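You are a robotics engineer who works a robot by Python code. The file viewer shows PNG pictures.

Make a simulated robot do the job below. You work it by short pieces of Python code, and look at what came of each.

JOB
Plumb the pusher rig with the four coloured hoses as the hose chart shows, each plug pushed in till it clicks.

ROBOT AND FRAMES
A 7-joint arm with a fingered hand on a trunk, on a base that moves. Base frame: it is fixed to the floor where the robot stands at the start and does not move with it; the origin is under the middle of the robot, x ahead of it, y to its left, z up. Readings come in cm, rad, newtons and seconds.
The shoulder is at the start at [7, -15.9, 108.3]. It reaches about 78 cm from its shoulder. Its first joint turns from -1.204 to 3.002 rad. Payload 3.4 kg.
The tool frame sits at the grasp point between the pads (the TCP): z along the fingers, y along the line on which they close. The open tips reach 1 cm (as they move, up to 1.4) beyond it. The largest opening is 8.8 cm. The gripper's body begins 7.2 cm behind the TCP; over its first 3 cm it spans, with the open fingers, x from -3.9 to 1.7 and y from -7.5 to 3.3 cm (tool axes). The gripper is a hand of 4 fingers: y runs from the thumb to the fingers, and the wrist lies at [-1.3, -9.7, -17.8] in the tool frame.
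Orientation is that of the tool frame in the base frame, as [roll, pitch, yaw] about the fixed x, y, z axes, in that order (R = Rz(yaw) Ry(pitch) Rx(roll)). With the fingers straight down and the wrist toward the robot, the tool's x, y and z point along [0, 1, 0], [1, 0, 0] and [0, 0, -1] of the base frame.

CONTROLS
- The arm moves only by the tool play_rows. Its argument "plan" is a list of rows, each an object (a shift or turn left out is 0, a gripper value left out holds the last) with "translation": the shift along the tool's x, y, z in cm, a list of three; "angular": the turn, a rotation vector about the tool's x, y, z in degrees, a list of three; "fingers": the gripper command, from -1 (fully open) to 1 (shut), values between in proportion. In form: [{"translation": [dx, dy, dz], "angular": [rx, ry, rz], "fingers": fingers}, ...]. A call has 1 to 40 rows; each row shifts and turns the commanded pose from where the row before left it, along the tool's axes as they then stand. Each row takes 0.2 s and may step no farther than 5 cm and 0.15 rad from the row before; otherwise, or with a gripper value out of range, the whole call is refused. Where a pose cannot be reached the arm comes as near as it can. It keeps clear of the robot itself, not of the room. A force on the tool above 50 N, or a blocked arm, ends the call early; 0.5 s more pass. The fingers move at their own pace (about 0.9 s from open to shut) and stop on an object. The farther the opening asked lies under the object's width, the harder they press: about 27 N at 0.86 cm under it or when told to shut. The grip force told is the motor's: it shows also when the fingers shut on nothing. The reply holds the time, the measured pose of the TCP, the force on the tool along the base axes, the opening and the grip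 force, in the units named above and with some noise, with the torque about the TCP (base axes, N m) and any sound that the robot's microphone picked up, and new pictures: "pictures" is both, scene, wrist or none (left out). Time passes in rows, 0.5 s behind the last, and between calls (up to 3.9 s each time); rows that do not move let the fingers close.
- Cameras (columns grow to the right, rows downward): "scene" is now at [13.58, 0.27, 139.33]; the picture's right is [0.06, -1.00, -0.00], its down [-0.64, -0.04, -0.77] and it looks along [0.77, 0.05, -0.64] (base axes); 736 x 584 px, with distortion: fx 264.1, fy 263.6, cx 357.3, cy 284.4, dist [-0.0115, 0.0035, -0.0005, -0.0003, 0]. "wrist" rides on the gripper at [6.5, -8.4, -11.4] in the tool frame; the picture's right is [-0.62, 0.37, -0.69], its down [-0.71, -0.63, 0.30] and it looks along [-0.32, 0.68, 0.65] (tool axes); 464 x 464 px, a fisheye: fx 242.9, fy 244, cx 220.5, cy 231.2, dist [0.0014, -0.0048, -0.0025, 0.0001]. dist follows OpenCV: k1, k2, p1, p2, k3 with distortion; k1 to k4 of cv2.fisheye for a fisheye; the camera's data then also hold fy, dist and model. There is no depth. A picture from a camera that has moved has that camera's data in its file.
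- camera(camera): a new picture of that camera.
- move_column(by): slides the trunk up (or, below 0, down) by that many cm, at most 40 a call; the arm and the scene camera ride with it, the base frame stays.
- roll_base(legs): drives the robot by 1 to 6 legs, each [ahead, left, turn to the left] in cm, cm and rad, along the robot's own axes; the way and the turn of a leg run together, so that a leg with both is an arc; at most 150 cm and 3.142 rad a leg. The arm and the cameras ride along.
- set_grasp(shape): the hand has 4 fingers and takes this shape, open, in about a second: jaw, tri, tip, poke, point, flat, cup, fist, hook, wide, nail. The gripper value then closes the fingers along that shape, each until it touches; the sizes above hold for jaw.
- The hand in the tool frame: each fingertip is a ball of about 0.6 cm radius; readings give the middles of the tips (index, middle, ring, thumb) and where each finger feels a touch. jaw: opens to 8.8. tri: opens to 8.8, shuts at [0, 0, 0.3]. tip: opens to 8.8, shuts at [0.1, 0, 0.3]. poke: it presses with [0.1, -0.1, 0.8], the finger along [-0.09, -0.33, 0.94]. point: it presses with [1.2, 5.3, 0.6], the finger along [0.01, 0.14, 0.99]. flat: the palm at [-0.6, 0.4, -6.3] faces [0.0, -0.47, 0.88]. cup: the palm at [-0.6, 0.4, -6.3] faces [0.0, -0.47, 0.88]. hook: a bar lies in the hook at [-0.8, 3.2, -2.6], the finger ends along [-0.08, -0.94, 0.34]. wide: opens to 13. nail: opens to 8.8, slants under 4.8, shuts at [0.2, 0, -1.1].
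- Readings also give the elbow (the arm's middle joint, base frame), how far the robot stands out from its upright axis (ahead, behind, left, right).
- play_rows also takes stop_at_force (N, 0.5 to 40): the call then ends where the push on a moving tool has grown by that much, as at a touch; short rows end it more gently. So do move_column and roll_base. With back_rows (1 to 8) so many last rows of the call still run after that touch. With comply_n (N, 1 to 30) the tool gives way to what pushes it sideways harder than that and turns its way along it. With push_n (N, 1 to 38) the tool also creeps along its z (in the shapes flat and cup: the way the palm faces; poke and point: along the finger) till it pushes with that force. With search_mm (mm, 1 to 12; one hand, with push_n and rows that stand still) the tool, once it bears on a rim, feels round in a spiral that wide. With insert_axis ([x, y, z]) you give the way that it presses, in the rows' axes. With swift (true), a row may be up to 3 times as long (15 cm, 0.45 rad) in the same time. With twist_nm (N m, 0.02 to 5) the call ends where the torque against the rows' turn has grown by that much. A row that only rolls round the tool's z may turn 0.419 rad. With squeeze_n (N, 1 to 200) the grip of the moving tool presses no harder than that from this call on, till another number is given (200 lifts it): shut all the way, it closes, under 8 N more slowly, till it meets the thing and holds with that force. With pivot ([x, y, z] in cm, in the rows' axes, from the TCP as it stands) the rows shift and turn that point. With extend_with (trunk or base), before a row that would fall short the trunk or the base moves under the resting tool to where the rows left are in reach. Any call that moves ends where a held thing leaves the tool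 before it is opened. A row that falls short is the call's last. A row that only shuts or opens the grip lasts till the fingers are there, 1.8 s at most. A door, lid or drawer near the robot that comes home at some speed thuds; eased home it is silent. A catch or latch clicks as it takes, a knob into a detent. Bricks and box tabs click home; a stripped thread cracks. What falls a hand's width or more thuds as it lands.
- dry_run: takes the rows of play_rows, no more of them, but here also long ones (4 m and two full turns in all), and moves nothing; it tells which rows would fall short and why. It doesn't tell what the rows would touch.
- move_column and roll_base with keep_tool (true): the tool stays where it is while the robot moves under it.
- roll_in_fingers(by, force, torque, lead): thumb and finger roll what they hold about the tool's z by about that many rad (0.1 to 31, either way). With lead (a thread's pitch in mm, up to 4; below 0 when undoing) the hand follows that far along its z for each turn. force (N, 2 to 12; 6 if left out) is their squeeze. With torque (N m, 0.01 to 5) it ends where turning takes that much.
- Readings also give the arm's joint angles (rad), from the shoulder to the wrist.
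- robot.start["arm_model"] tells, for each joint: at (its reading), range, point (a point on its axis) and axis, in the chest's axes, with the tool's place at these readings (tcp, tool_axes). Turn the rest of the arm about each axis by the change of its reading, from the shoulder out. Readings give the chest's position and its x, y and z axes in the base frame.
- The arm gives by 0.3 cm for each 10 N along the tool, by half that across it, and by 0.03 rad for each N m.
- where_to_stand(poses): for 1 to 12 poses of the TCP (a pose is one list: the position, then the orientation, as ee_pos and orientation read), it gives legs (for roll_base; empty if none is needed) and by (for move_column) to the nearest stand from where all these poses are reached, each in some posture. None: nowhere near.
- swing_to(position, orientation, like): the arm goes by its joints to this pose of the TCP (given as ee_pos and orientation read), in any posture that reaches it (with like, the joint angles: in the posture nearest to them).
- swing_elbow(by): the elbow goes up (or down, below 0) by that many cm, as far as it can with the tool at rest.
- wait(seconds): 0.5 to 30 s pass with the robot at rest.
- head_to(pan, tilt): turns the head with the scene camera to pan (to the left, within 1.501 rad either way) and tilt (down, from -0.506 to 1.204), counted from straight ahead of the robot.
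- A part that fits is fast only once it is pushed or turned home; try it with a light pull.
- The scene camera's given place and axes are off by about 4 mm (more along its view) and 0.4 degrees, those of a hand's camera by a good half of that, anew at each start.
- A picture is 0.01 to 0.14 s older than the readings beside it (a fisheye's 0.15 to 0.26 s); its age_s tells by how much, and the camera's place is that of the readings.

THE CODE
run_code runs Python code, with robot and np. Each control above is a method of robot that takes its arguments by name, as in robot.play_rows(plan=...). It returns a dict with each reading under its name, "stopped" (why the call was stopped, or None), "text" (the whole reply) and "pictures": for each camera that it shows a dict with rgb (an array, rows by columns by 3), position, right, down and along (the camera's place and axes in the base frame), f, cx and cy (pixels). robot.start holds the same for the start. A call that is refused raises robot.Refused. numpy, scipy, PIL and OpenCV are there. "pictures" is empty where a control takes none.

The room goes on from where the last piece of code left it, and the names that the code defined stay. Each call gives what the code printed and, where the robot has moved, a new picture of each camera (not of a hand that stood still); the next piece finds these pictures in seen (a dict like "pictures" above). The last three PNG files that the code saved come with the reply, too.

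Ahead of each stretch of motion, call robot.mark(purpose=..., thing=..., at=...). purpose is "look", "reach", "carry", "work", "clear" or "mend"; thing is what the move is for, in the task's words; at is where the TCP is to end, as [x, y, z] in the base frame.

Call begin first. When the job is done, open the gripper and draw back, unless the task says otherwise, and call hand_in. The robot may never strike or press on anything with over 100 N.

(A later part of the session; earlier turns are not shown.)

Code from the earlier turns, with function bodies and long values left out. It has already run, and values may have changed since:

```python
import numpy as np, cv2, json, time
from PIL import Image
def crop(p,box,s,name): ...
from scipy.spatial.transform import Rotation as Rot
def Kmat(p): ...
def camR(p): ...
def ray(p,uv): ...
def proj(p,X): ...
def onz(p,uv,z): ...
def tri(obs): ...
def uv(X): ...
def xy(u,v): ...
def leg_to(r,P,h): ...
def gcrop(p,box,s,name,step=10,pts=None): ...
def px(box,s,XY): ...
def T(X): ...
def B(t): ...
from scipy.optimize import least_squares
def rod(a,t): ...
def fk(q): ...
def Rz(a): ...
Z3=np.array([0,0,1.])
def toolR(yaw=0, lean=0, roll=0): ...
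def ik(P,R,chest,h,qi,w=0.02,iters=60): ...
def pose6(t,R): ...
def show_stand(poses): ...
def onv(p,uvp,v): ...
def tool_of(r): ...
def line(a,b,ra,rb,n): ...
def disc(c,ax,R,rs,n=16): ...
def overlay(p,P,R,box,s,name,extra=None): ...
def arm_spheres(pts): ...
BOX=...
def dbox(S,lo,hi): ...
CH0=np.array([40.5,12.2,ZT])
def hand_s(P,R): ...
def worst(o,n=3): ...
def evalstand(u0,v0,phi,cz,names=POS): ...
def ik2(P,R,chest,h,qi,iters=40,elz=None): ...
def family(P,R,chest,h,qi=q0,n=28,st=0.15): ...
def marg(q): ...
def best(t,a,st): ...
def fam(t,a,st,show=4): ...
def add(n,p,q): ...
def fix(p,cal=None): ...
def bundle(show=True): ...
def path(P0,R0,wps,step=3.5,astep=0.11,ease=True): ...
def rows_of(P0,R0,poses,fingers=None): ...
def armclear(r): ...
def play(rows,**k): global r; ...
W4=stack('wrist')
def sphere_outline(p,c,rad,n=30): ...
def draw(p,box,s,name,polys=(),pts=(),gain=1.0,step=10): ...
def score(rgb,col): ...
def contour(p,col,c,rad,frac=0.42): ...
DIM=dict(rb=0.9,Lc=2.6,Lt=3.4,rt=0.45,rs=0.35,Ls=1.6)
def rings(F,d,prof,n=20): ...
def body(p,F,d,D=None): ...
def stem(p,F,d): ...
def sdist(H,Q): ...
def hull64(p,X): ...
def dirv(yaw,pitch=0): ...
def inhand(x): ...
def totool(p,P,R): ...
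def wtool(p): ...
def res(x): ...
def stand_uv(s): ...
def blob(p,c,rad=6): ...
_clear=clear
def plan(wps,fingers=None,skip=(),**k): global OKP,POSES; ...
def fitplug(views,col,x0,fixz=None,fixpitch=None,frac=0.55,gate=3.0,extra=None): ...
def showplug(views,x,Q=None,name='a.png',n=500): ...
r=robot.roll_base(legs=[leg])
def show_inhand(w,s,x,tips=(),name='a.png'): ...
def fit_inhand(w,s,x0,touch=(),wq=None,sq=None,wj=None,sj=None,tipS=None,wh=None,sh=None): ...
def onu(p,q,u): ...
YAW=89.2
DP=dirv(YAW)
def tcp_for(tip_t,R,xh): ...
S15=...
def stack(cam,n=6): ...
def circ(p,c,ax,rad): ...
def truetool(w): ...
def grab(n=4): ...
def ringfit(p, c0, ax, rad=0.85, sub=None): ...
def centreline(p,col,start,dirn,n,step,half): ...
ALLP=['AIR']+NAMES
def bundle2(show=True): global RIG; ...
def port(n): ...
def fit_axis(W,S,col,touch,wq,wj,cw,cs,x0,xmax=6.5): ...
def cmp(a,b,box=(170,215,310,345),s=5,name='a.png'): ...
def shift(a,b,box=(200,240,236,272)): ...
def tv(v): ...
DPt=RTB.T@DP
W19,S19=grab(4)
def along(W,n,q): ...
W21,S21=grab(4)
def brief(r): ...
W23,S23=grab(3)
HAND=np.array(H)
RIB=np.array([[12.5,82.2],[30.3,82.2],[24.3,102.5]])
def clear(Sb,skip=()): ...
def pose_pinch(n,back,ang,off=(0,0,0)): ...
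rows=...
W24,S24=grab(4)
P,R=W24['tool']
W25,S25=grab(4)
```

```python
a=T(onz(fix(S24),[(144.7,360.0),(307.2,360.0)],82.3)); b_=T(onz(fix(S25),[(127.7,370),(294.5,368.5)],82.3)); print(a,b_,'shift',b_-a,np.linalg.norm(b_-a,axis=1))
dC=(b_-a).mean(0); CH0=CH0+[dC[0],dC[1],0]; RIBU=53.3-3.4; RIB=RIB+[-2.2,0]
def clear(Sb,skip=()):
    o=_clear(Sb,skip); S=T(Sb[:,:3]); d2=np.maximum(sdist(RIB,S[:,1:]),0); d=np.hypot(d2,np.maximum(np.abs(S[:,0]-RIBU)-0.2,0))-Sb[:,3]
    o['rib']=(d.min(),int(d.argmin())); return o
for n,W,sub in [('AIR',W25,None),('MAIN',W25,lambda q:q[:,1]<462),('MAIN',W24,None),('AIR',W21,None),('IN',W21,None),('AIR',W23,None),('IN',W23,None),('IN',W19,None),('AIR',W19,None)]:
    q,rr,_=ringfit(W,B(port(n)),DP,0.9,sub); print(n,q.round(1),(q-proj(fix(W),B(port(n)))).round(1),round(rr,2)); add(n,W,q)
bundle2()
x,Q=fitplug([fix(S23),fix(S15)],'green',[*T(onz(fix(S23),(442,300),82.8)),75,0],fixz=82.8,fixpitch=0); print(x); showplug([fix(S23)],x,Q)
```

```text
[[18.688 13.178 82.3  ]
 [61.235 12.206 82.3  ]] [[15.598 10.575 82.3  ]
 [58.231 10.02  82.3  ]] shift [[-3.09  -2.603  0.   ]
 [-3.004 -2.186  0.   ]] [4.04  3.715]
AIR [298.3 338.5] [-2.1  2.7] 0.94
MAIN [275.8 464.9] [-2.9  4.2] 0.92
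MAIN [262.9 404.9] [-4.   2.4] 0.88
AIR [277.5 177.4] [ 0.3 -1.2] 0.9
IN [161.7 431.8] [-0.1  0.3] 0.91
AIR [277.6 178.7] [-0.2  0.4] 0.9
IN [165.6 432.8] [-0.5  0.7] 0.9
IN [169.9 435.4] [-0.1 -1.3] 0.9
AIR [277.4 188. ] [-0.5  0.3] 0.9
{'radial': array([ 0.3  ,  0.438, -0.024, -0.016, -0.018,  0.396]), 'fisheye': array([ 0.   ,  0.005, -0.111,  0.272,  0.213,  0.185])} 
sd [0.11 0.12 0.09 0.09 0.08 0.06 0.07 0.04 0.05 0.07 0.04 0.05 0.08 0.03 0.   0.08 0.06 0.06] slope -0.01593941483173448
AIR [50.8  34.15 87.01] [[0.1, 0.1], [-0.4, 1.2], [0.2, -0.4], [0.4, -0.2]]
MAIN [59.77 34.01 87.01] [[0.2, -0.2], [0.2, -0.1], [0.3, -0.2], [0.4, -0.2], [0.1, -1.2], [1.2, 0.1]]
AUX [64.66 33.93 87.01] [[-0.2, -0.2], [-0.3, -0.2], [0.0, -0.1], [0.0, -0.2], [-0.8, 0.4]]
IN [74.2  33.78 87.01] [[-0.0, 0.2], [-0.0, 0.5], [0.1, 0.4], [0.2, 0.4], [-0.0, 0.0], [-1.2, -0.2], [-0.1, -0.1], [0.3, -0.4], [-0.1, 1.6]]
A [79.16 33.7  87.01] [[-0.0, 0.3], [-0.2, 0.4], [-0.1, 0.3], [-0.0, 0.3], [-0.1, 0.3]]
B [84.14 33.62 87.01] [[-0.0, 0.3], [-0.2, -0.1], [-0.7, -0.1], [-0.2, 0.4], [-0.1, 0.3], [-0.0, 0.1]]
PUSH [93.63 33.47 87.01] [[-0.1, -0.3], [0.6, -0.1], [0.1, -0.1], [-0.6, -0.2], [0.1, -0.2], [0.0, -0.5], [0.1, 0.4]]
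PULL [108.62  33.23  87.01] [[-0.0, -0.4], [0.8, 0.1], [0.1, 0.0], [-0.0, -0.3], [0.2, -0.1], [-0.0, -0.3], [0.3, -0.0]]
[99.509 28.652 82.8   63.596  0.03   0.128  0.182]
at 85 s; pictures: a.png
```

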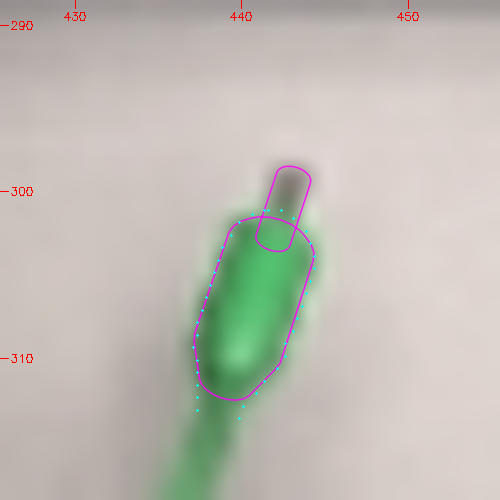

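```python
for n in ALLP: q=port(n); BOX['f'+n]=((q[0]-1.25,q[1]+0.15,q[2]-1.25),(q[0]+1.25,q[1]+1.5,q[2]+1.25))
xg=x.copy(); cen=T(B(xg[:3])-1.3*dirv(xg[3]))
robot.mark(purpose="clear",thing="hose chart",at=B([51,29.3,89]).round(1).tolist())
play([{'fingers':0.3}])
robot.mark(purpose="reach",thing="green hose's second plug",at=B([cen[0],cen[1],83]).round(1).tolist())
rows=plan([([50.6,29,88.2],(90,-3,12)),([57,29,91],(88,3,12)),([76,27,93],(78,12,6)),([cen[0]-1,cen[1],89],(xg[3],19,3)),([cen[0],cen[1],86.5],(xg[3],20,3))],fingers=0.3,skip=('table','rib'),step=3.8)
if OKP:
    play(rows); print(armclear(r))
    W26,S26=grab(4)
    x,Q=fitplug([fix(W26)],'green',xg[:5],fixz=82.8,fixpitch=0); print(x); showplug([fix(W26),fix(S23)],x,Q+[[]])
```

```text
t 86.3 | TCP [49.9  26.23 85.26] F(u,v,z) [-0.1 -0.3 -0.8] mean [0.1 0.2 0. ] open 3.12 grip 0.1
  q [1.393, 0.319, 1.241, 0.927, -0.649, -0.679, -1.072] elbow [ 83.  13. 113.] base [ 75.6 -27. ] 21.5 chest z 118.42
   fingertips: [[0.05, 2.25, 0.29], [-0.79, -0.28, -4.07], [-2.02, -0.64, -4.67], [0.0, -2.14, 0.15]]
17 rows; min hand clearance (('rib', -0.1, 59), 0) every row is in reach
t 90.9 | TCP [98.88 27.7  86.67] F(u,v,z) [0.6 0.3 0.3] mean None open 3.16 grip 0.1
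  q [2.323, 1.925, 0.55, 1.752, -1.477, -0.623, -1.084] elbow [114.  -8. 111.] base [ 75.6 -27. ] 21.5 chest z 118.53
   fingertips: [[0.05, 2.25, 0.29], [-0.66, -0.25, -4.01], [-2.02, -0.64, -4.67], [0.0, -2.14, 0.15]]
[('cyl', 17.0, 15), ('fPULL', 17.6, 15)]
[99.596 27.941 83.485 63.277 -0.033 -0.813]
at 91 s; pictures: scene, wrist, a.png
```

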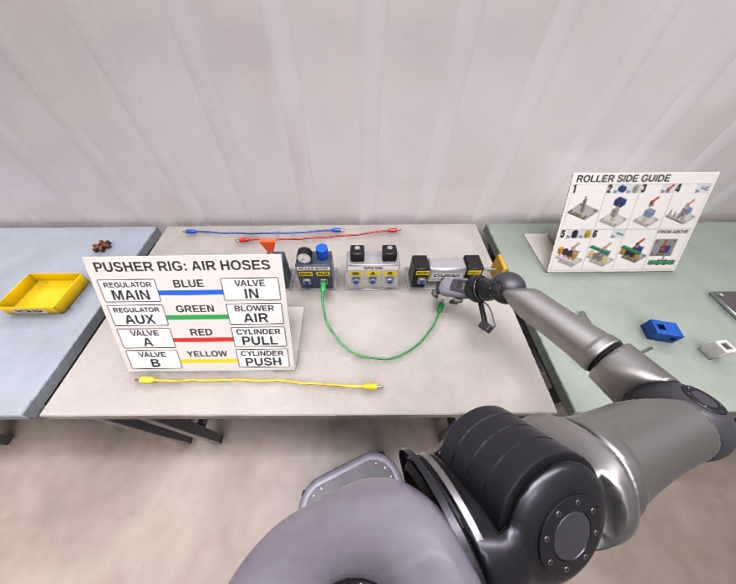

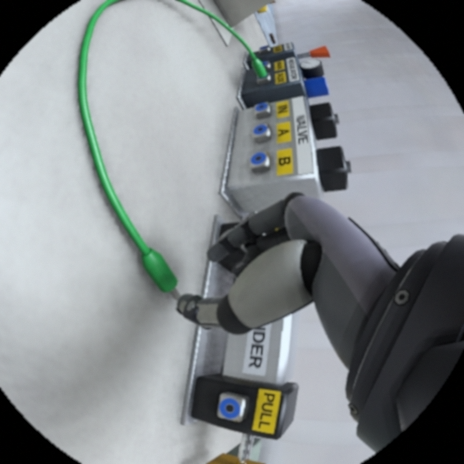

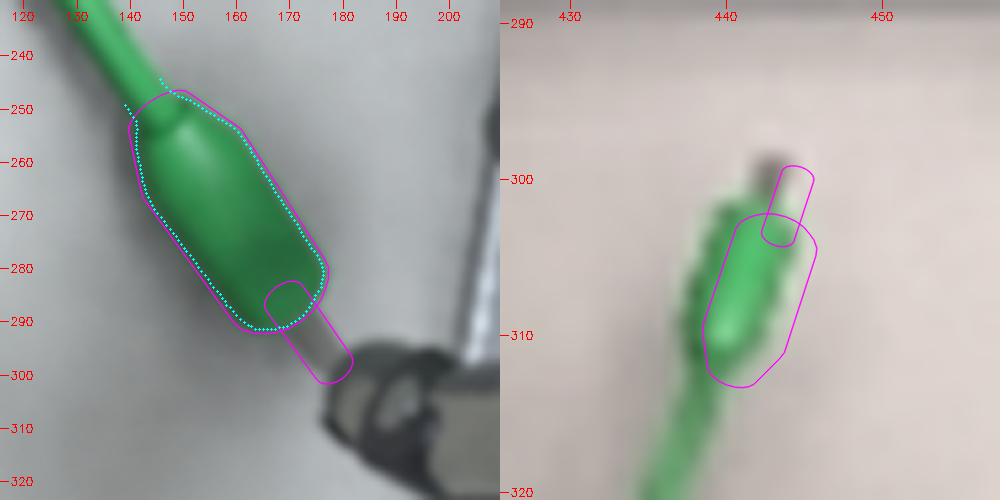

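```python
ZP=82.82
def fitflat(views,col,x0,z=None,dims=False,frac=0.55):
    z=z or ZP; x=np.r_[x0[0],x0[1],x0[3],np.zeros(len(views))]
    for it in range(3):
        Q=[]
        for p in views:
            H=body(p,B([x[0],x[1],z]),dirv(x[2])); q=contour(p,col,H.mean(0),np.ptp(H,axis=0).max()*0.8+4,frac); g=(8 if it==0 else 3)*(1 if p['model']=='fisheye' else 0.45)
            Q.append(q[np.abs(sdist(H,q))<g])
        def res(x,D=None): return np.concatenate([sdist(body(p,B([x[0],x[1],z]),dirv(x[2]),D),q)-x[3+i] for i,(p,q) in enumerate(zip(views,Q))]+[x[3:3+len(views)]*2])
        x=least_squares(res,x,loss='soft_l1',f_scale=0.4).x
    if dims:
        f=least_squares(lambda y:res(np.r_[y[:3],np.zeros(len(views))],dict(DIM,rb=y[3],Lc=y[4],Lt=y[5])),np.r_[x[:3],.75,2.5,3.3],loss='cauchy',f_scale=0.4); print('dims',f.x)
    return np.array([x[0],x[1],z,x[2],0]),Q
for W,x0 in ((W4,[112.9,49,0,-5]),(W26,xg)):
    x,Q=fitflat([fix(W)],'green',x0,dims=True); print(x)
showplug([fix(W26),fix(S23)],x,Q+[[]])
P,R=W26['tool']; print(T(P))
```

```text
dims [112.867  48.921  -5.871   0.756   2.506   3.387]
[112.841  48.921  82.82   -5.963   0.   ]
dims [99.42  28.69  63.14   0.734  2.616  3.384]
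[99.406 28.642 82.82  62.83   0.   ]
[98.916 27.725 86.687]
at 91 s; pictures: a.png
```

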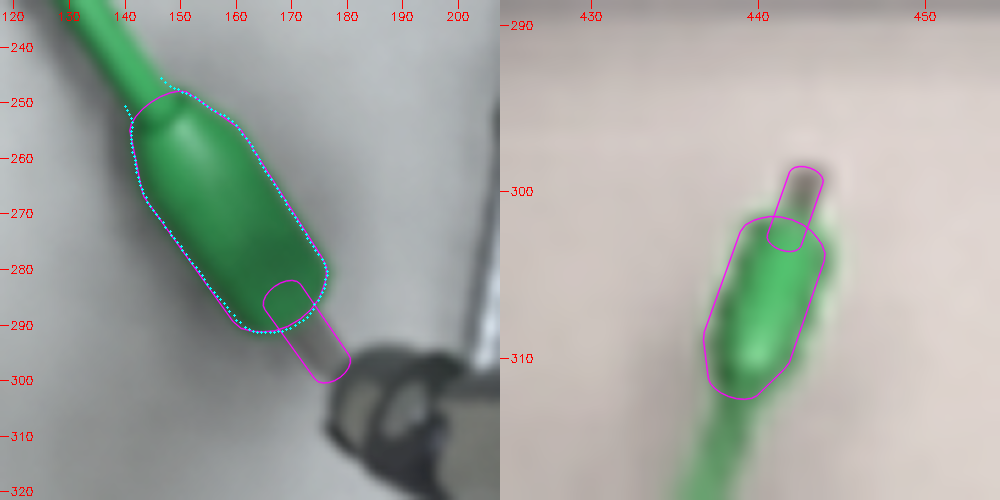

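```python
DIM.update(Lc=2.55,Lt=3.38)
def settrue(W):
    # take the hand camera's pose and the reading together as the present pose
    P,R=W['tool']; Pr,Rr=tool_of(r); r['ee_pos']=((P+Pr)/2).tolist(); r['orientation']=Rot.from_matrix([R,Rr]).mean().as_euler('xyz').tolist()
def pick(W,x,lean=20,roll=4,back=1.4,squeeze=15):
    global r
    P,R=W['tool']; Rg=toolR(x[3],lean,roll); c=B(x[:3])-back*dirv(x[3]); c[2]=83.45
    poses=path(P,R,[(c,Rg)],step=0.9,ease=False)+[(c-Z3*0.15*k,Rg) for k in range(1,6)]
    rows=rows_of(P,R,poses,0.3)+[{'fingers':1.0}]
    print(worst(clear(hand_s(c-Z3*0.4,Rg),('table',)),2),robot.dry_run(plan=rows)['text'].split('fingertips')[0])
    play(rows,stop_at_force=2.0,back_rows=1,squeeze_n=squeeze)
pick(W26,x)
W27,S27=grab(3)
draw(W27,(170,215,270,325),8,'a.png',gain=1.3);
```

```text
[('fPUSH', 4.2, 68), ('cyl', 4.8, 68)] every row is in reach

t 95.0 | TCP [98.9  27.39 83.16] F(u,v,z) [0.8 1.4 2.1] mean [ 0.2 -0.   0.9] open 1.43 grip 15.4
  q [2.384, 1.911, 0.386, 1.698, -1.41, -0.51, -1.152] elbow [114.  -8. 111.] base [ 75.6 -27. ] 21.5 chest z 118.54
   fingertips: [[0.91, 1.04, 0.24], [-0.75, -0.28, -4.55], [-2.09, -0.64, -5.12], [-0.43, -0.91, 0.05]]
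   touch: [[0.84, 0.75, 0.37], -, -, [-0.09, -0.67, 0.1]]
   a touch in row 7; it went on from row 10
at 95 s; pictures: scene, wrist, a.png
```

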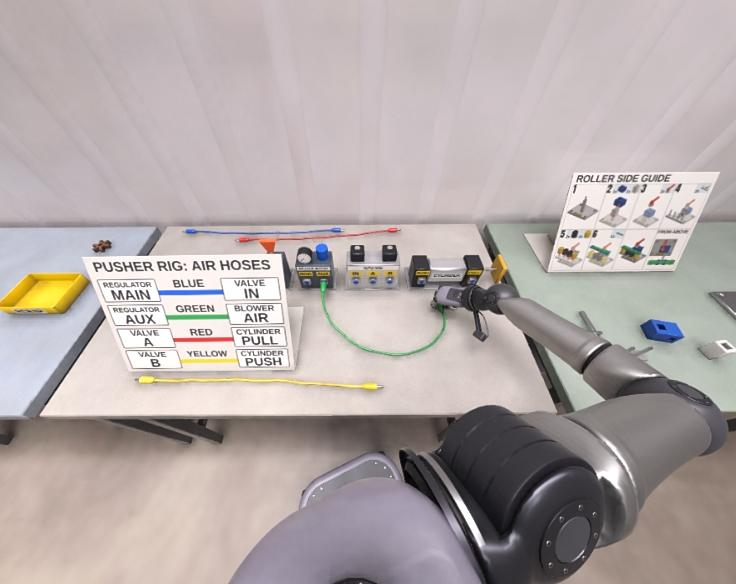

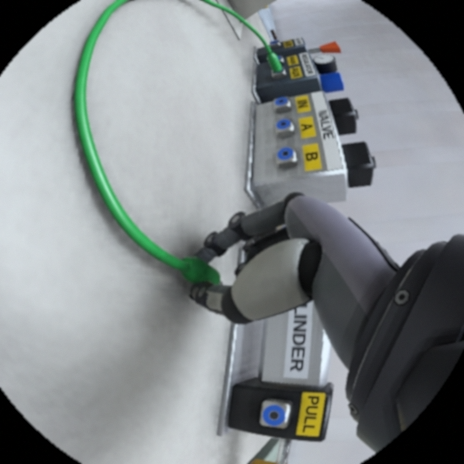

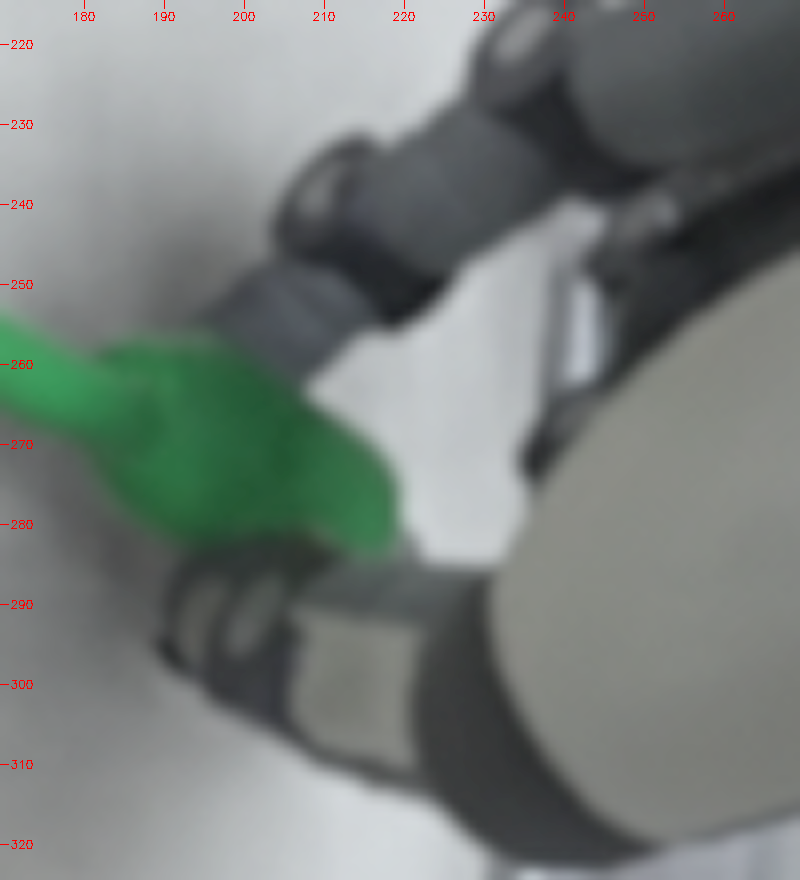

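```python
robot.mark(purpose="mend",thing="green hose's second plug",at=B([98.9,27.4,83.1]).round(1).tolist())
play([{'fingers':0.3}])
rows=plan([([98.9,27.2,86.3],(70,9,3))],fingers=0.3,skip=('table',),step=1.5,astep=0.09)
play(rows)
r=robot.set_grasp(shape='tri'); brief(r)
W28,S28=grab(4)
x,Q=fitflat([fix(W28)],'green',[99.2,28.7,0,75]); print(x); showplug([fix(W28),fix(S28)],x,Q+[[]])
```

```text
t 96.6 | TCP [98.92 27.34 83.12] F(u,v,z) [ 0.4 -0.4  1.6] mean [-0.1 -0.1  1.2] open 3.14 grip 0.1
  q [2.382, 1.909, 0.384, 1.698, -1.412, -0.51, -1.152] elbow [114.  -8. 111.] base [ 75.6 -27. ] 21.5 chest z 118.53
   fingertips: [[0.02, 2.14, 0.39], [-0.71, -0.23, -4.02], [-2.11, -0.62, -4.63], [-0.14, -2.15, 0.32]]
   touch: [-, -, -, [0.23, -2.57, 1.06]]
4 rows; min hand clearance (('fPUSH', 4.1, 68), 1) every row is in reach
t 98.0 | TCP [98.85 27.1  86.39] F(u,v,z) [-0.4  0.3  0.7] mean None open 3.16 grip 0.0
  q [2.506, 1.82, 0.368, 1.566, -1.134, -0.836, -1.318] elbow [113.  -6. 112.] base [ 75.6 -27. ] 21.5 chest z 118.53
   fingertips: [[0.02, 2.14, 0.39], [-0.71, -0.23, -4.02], [-2.11, -0.62, -4.63], [-0.06, -2.3, 0.25]]
t 98.9 | TCP [98.84 27.08 86.36] F(u,v,z) [-0.1 -0.1  0.6] mean None open 7.99 grip 0.0
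  q [2.506, 1.82, 0.367, 1.564, -1.134, -0.834, -1.316] elbow [113.  -6. 112.] base [ 75.6 -27. ] 21.5 chest z 118.53
   fingertips: [[0.77, 4.76, 0.3], [-0.79, 4.39, 0.43], [-2.11, -0.62, -4.63], [0.02, -4.96, 0.14]]
[100.41   28.236  82.82   59.551   0.   ]
at 103 s; pictures: scene, wrist, a.png
```

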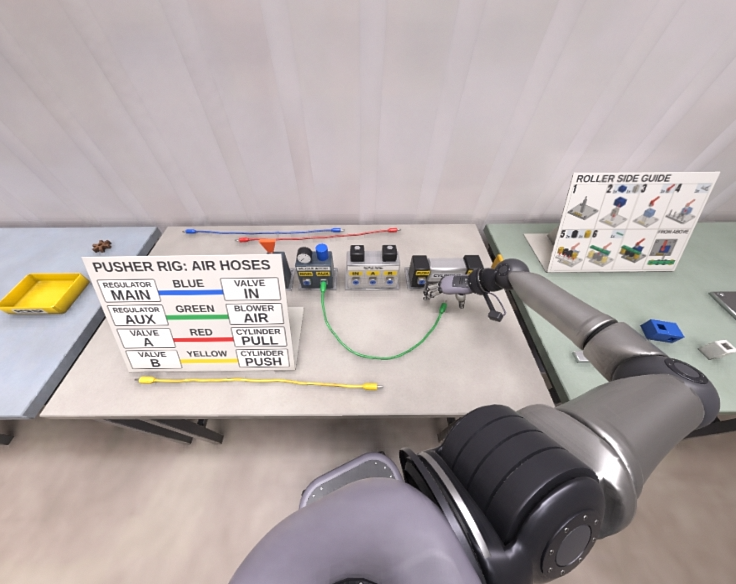

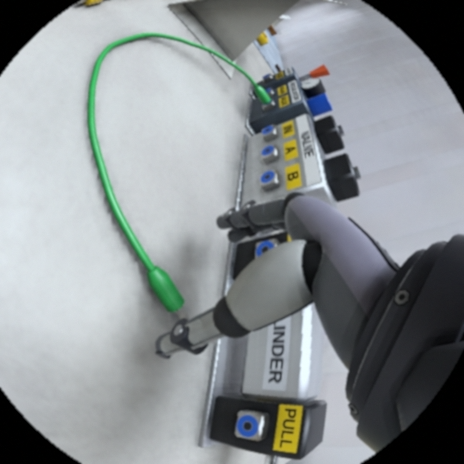

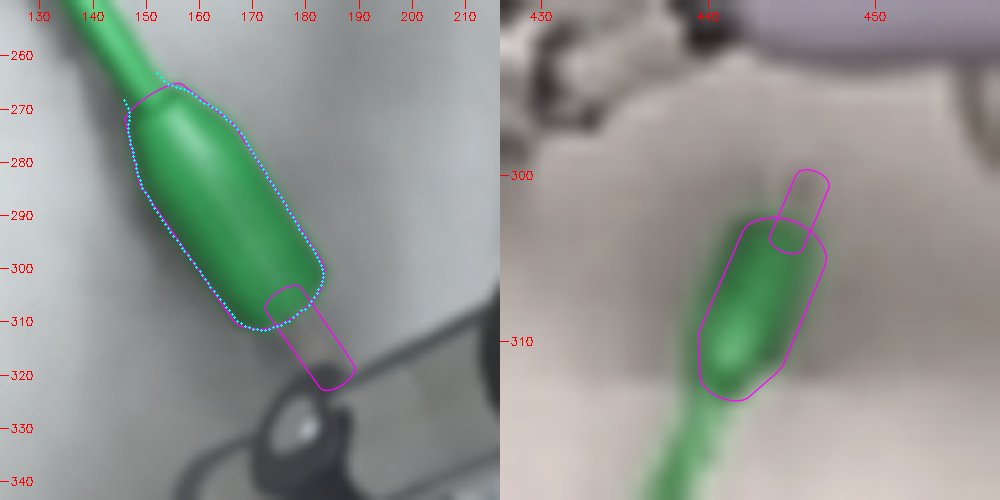

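```python
def pick(W,x,lean=8,roll=1.5,back=1.38,squeeze=10):
    global r,XPICK
    P,R=W['tool']; Rg=toolR(x[3],lean,roll); c=B(x[:3])-back*dirv(x[3]); c[2]=83.5
    poses=path(P,R,[(c+Z3*1.2,Rg),(c,Rg)],step=0.6,ease=False)+[(c-Z3*0.13*k,Rg) for k in range(1,6)]
    rows=rows_of(P,R,poses,0.3)+[{'fingers':1.0}]
    print(worst(clear(hand_s(c-Z3*0.4,Rg),('table',)),2),robot.dry_run(plan=rows)['text'].split('fingertips')[0])
    play(rows,stop_at_force=1.8,back_rows=1,squeeze_n=squeeze)
pick(W28,x)
W29,S29=grab(3)
P,R=W29['tool']; F=R.T@(B(x[:3])-P); d=R.T@dirv(x[3]); xh=[*F,np.degrees(np.arctan2(d[1],-d[0])),np.degrees(np.arctan2(d[2],-d[0]))]; print(np.array(xh))
def show_inhand(w,s,x,tips=(),name='a.png',box=(165,230,255,320)):
    F,d=inhand(x); c=proj(s,F-d*1.0); h=22
    a=draw(w,box,8,None,[body(w,F,d),stem(w,F,d)],gain=1.3)
    b=draw(s,(int(c[0])-h,int(c[1])-h,int(c[0])+h,int(c[1])+h),720/(2*h),None,[body(s,F,d),stem(s,F,d)]+[sphere_outline(s,np.array(t,float),0.5) for t in tips],gain=1.3)
    Image.fromarray(np.hstack([a,cv2.resize(b,(720,720))])).save(name)
show_inhand(wtool(W29),wtool(S29),xh)
```

```text
[('cyl', 4.2, 39), ('fPUSH', 4.5, 68)] every row is in reach

t 108.5 | TCP [99.58 27.03 83.13] F(u,v,z) [-0.4 -0.5  2.1] mean [-0.2  0.   0.2] open 1.02 grip 0.1
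  q [2.471, 1.803, 0.288, 1.58, -1.206, -0.651, -1.126] elbow [113.  -6. 112.] base [ 75.6 -27. ] 21.5 chest z 118.39
   fingertips: [[0.84, 1.07, 0.33], [-0.64, 1.25, 0.34], [-2.11, -0.62, -4.63], [0.0, -1.48, 0.25]]
   touch: [[1.08, 0.88, 0.79], [-0.82, 0.58, 0.32], -, [-0.08, -0.9, 0.38]]
   a touch in row 11; it went on from row 12
[-1.385 -0.203  0.678 -0.227  8.16 ]
at 109 s; pictures: scene, wrist, a.png
```

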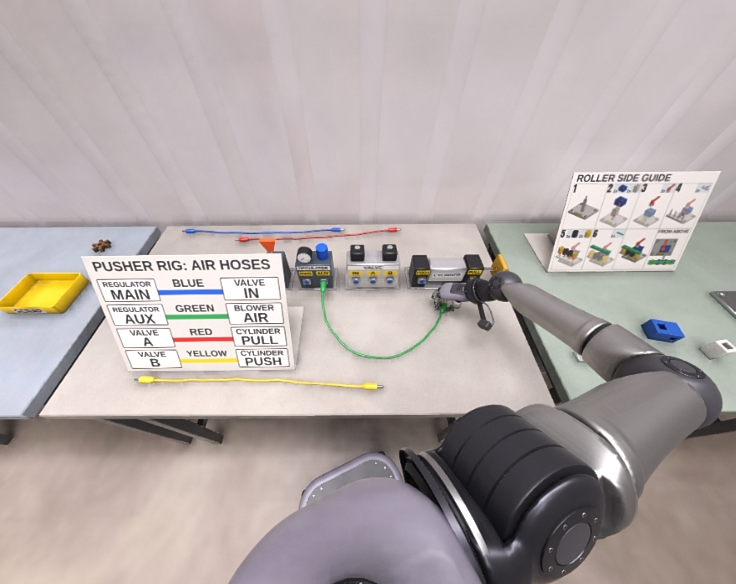

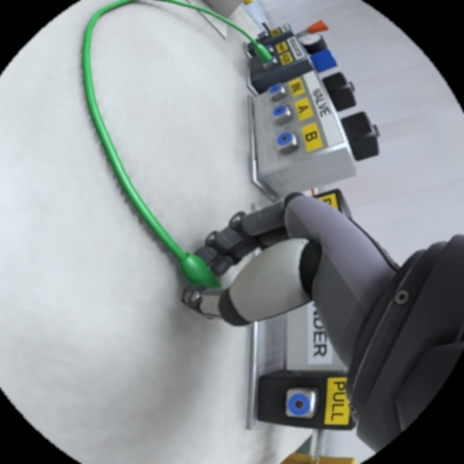

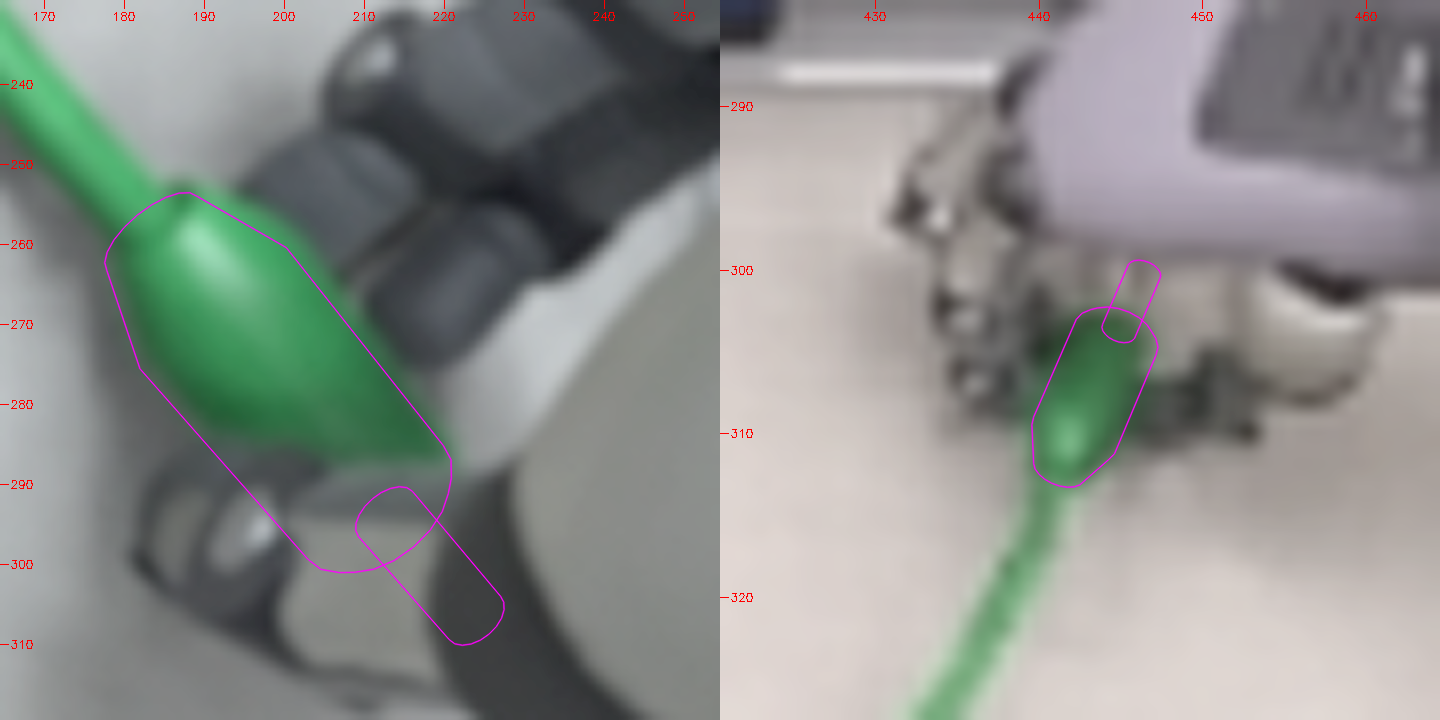

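```python
r=robot.wait(seconds=0.5); brief(r)
W30,S30=grab(3); show_inhand(wtool(W30),wtool(S30),xh)
```

```text
t 109.0 | TCP [99.61 27.   83.1 ] F(u,v,z) [-0.3  0.9  0.7] mean [-0.1  0.5  1.3] open 1.03 grip 10.3
  q [2.471, 1.803, 0.288, 1.58, -1.206, -0.653, -1.126] elbow [113.  -6. 112.] base [ 75.6 -27. ] 21.5 chest z 118.39
   fingertips: [[0.74, 0.92, 0.39], [-0.73, 1.13, 0.26], [-2.13, -0.6, -4.95], [-0.02, -1.4, 0.2]]
   touch: [[0.83, 0.58, 0.51], [-0.72, 0.64, 0.35], -, [-0.01, -0.89, 0.15]]
at 109 s; pictures: scene, wrist, a.png
```

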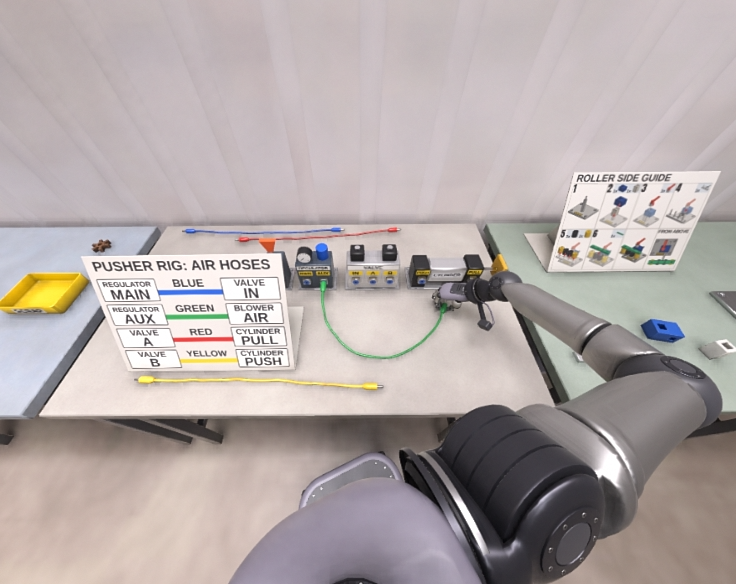

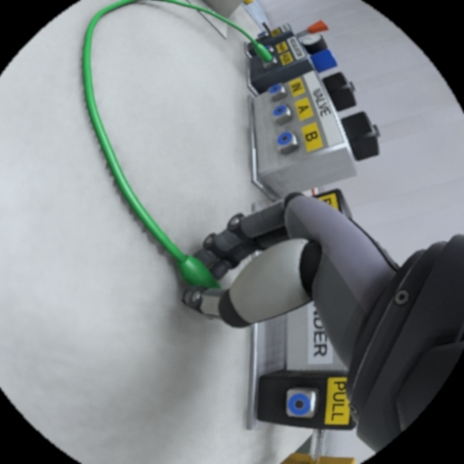

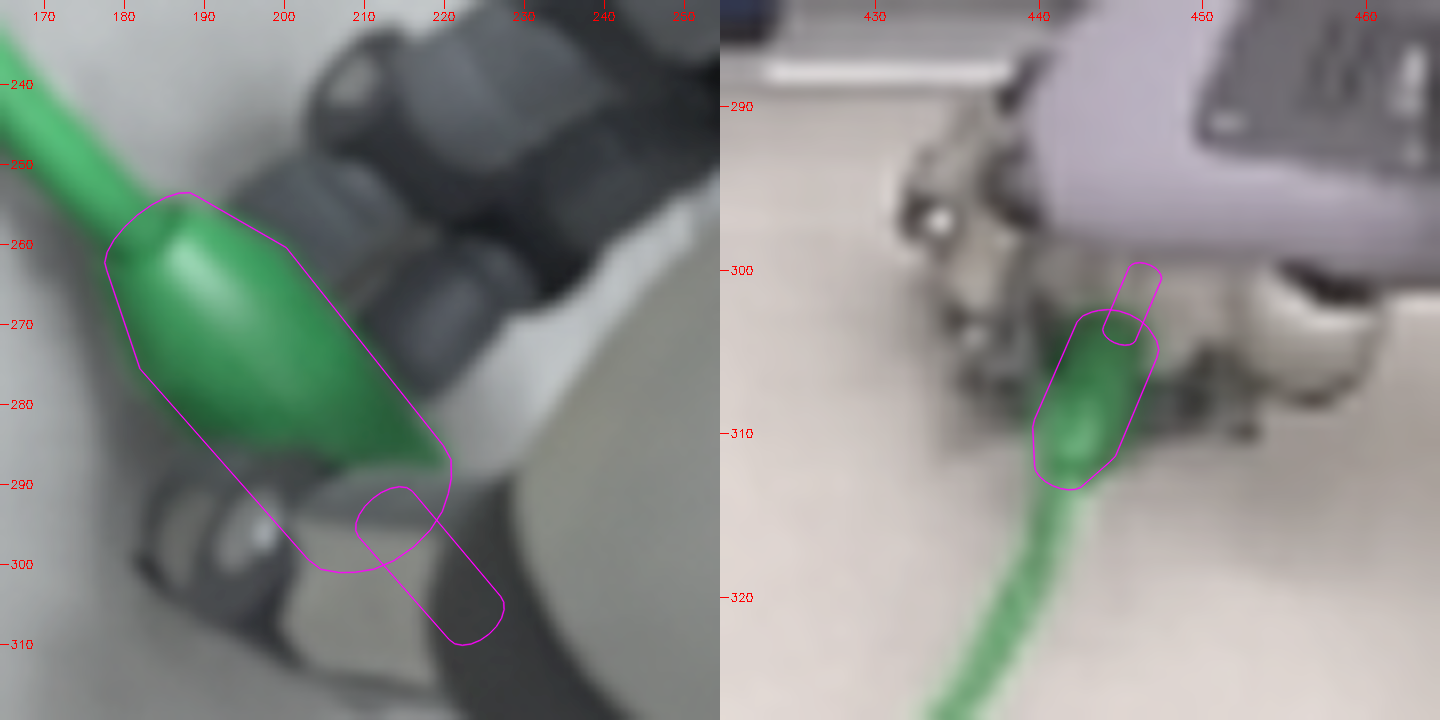

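```python
xh=np.array([-1.4,-0.08,0.62,2.5,8.0])
Rg=toolR(YAW-2.5,8,12); tgt=tcp_for(port('AIR')-[0,1.5,0],Rg,xh); print(tgt)
robot.mark(purpose="carry",thing="green hose's plug to blower AIR",at=B(tgt).round(1).tolist())
rows=plan([([98.5,26.8,87],(62,8,2)),([84,26.5,92],(74,8,5)),([64,28,92],(84,8,10)),([53,29.4,89],(YAW-2.5,8,12)),(tgt,Rg)],skip=('table',),step=2.8)
if OKP:
    play(rows); print(armclear(r))
    W31,S31=grab(5); show_inhand(wtool(W31),wtool(S31),xh)
```

```text
[50.702 29.679 87.423]
21 rows; min hand clearance (('rib', 2.3, 59), 20) every row is in reach
t 113.9 | TCP [50.68 30.03 87.3 ] F(u,v,z) [ 0.3  0.6 -0.9] mean None open 0.94 grip 10.6
  q [1.527, 0.412, 1.073, 1.155, -0.654, -0.314, -1.065] elbow [ 86.  13. 116.] base [ 75.6 -27. ] 21.5 chest z 118.4
   fingertips: [[0.74, 0.92, 0.39], [-0.73, 1.13, 0.26], [-2.18, -0.35, -5.48], [0.08, -1.21, 0.18]]
   touch: [[0.69, 0.52, 0.41], [-0.75, 0.66, 0.36], -, [0.16, -1.0, 0.31]]
[('chart', 4.1, 15), ('regtop', 7.0, 15)]
at 118 s; pictures: scene, wrist, a.png
```

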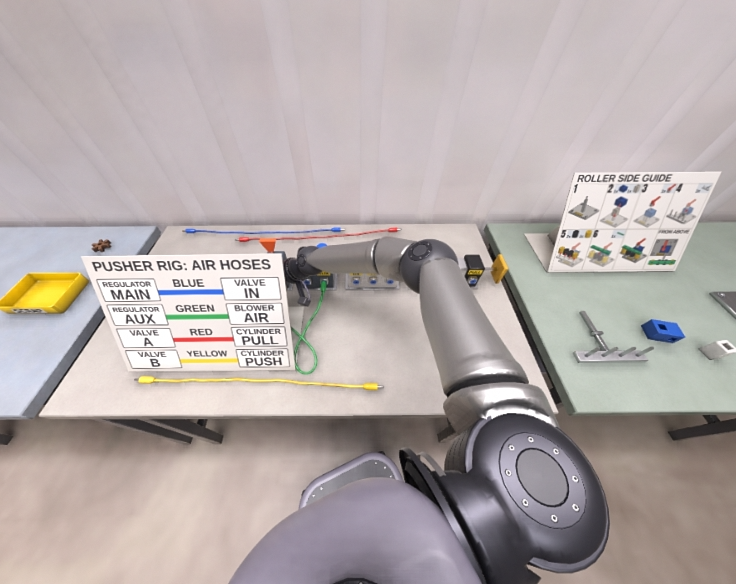

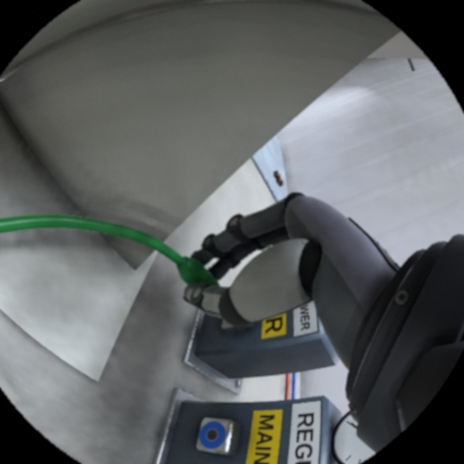

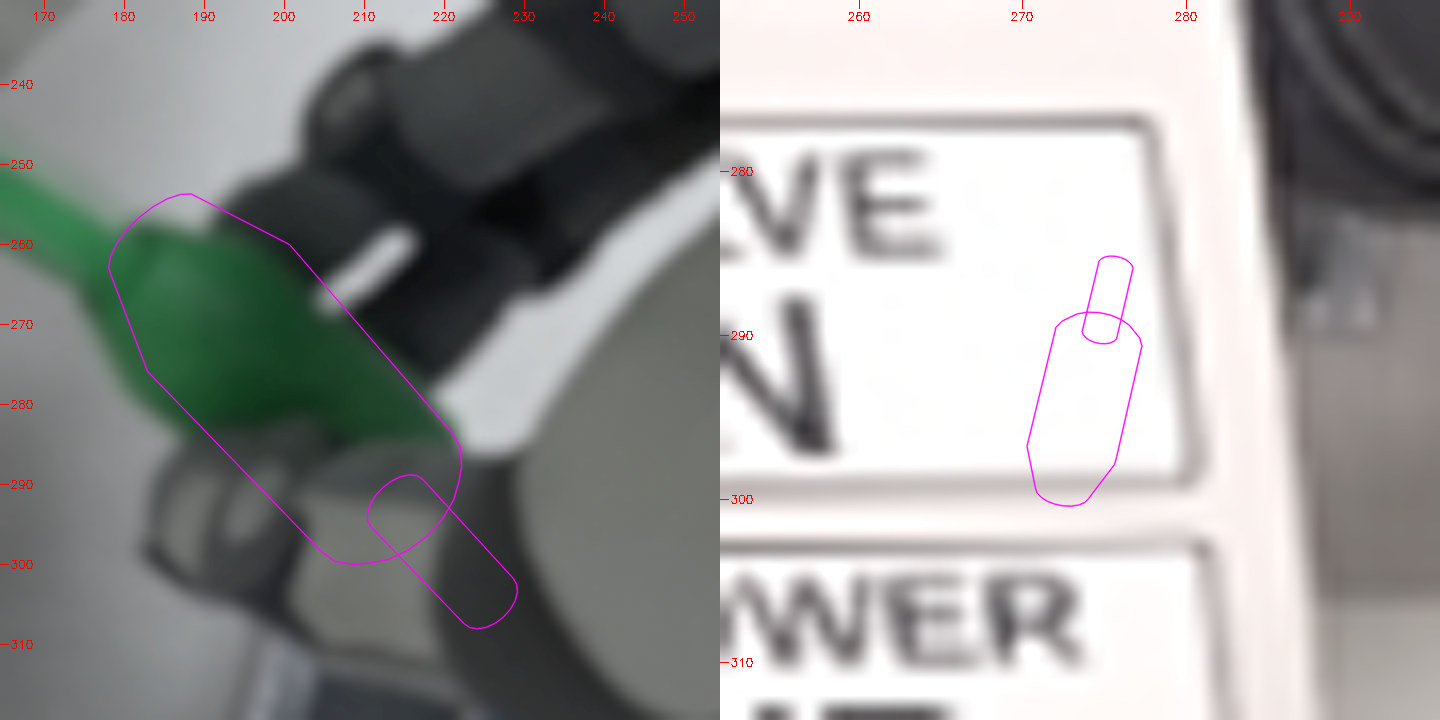

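```python
a=draw(W30,(160,225,245,310),8,None,gain=1.6); b_=draw(W31,(160,225,245,310),8,None,gain=1.9); Image.fromarray(np.hstack([a,b_])).save('a.png')
def tshift(a,b,box):
    from scipy.ndimage import map_coordinates as mc
    x0,y0,x1,y1=box; f=lambda p:cv2.GaussianBlur(np.log(p['rgb'].astype(np.float32).mean(2)+8),(0,0),0.7)
    A,Bm=f(a)[y0:y1,x0:x1],f(b); yy,xx=np.mgrid[y0:y1,x0:x1].astype(float); nz=lambda v:((v-v.mean())/v.std()).ravel()
    return least_squares(lambda d:nz(mc(Bm,[yy+d[1],xx+d[0]],order=3))-nz(A),[0.01,0.01]).x
w=wtool(W31)
print('per cm of y at index',proj(w,np.array([0.7,2,0.]))-proj(w,np.array([0.7,1,0.])),'x',proj(w,np.array([1.7,1,0.]))-proj(w,np.array([0.7,1,0.])),'z',proj(w,np.array([0.7,1,1.]))-proj(w,np.array([0.7,1,0.])))
def sil(W,col,xh,gate=3,frac=0.55,keep=None):
    w=wtool(W); F,d=inhand(xh); H=body(w,F,d); q=contour(w,col,H.mean(0),42,frac); q=q[np.abs(sdist(H,q))<gate]
    return q if keep is None else q[keep(q)]
def fit_sil(W,col,x0,yaw,ymid,keep,syaw=2.0):
    w=wtool(W); x=np.array(x0,float)
    for g in (7,3,2):
        q=sil(W,col,x,g,keep=keep)
        def res(x):
            F,d=inhand(x); y0=F[1]+d[1]/d[0]*(0-F[0])
            return np.r_[sdist(body(w,F,d),q)-0.1,(x[3]-yaw)/syaw*3,(y0-ymid)/0.05*3]
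        x=least_squares(res,x,loss='soft_l1',f_scale=0.7).x
    return x,q
kp=lambda q:(q[:,1]<281+(q[:,0]>212)*3)&~((q[:,0]<183)&(q[:,1]<266))&~((q[:,0]<178))
x30,q30=fit_sil(W30,'green',xh,3,-0.14,kp); print(x30)
for yw in (5,8,11,14):
    x31,q31=fit_sil(W31,'green',[-1.4,0.1,0.5,9,3],yw,-0.17,kp); F,d=inhand(x31); print(yw,x31,'tip',F+1.5*d)
a=draw(wtool(W30),(160,235,245,320),8,None,[body(w,*inhand(x30))],q30,gain=1.6); b_=draw(w,(160,235,245,320),8,None,[body(w,F,d),stem(w,F,d)],q31,gain=1.9); Image.fromarray(np.hstack([a,b_])).save('b.png')
draw(fix(W31),(170,290,300,464),6,'c.png',[circ(fix(W31),B(port(n)),DP,0.9) for n in ('AIR','MAIN')],gain=1.5);
```

```text
per cm of y at index [  5.864 -10.299] x [ -9.982 -10.599] z [-9.557  3.408]
[-1.302 -0.068  0.821  3.363 11.121]
5 [-1.492 -0.037  0.62   5.144  2.84 ] tip [-2.984  0.097  0.694]
8 [-1.423  0.036  0.733  8.276  7.566] tip [-2.895  0.25   0.928]
11 [-1.331  0.098  0.811 11.386 11.678] tip [-2.772  0.388  1.109]
14 [-1.231  0.146  0.869 14.419 15.741] tip [-2.632  0.506  1.264]
at 118 s; pictures: a.png, b.png, c.png
```

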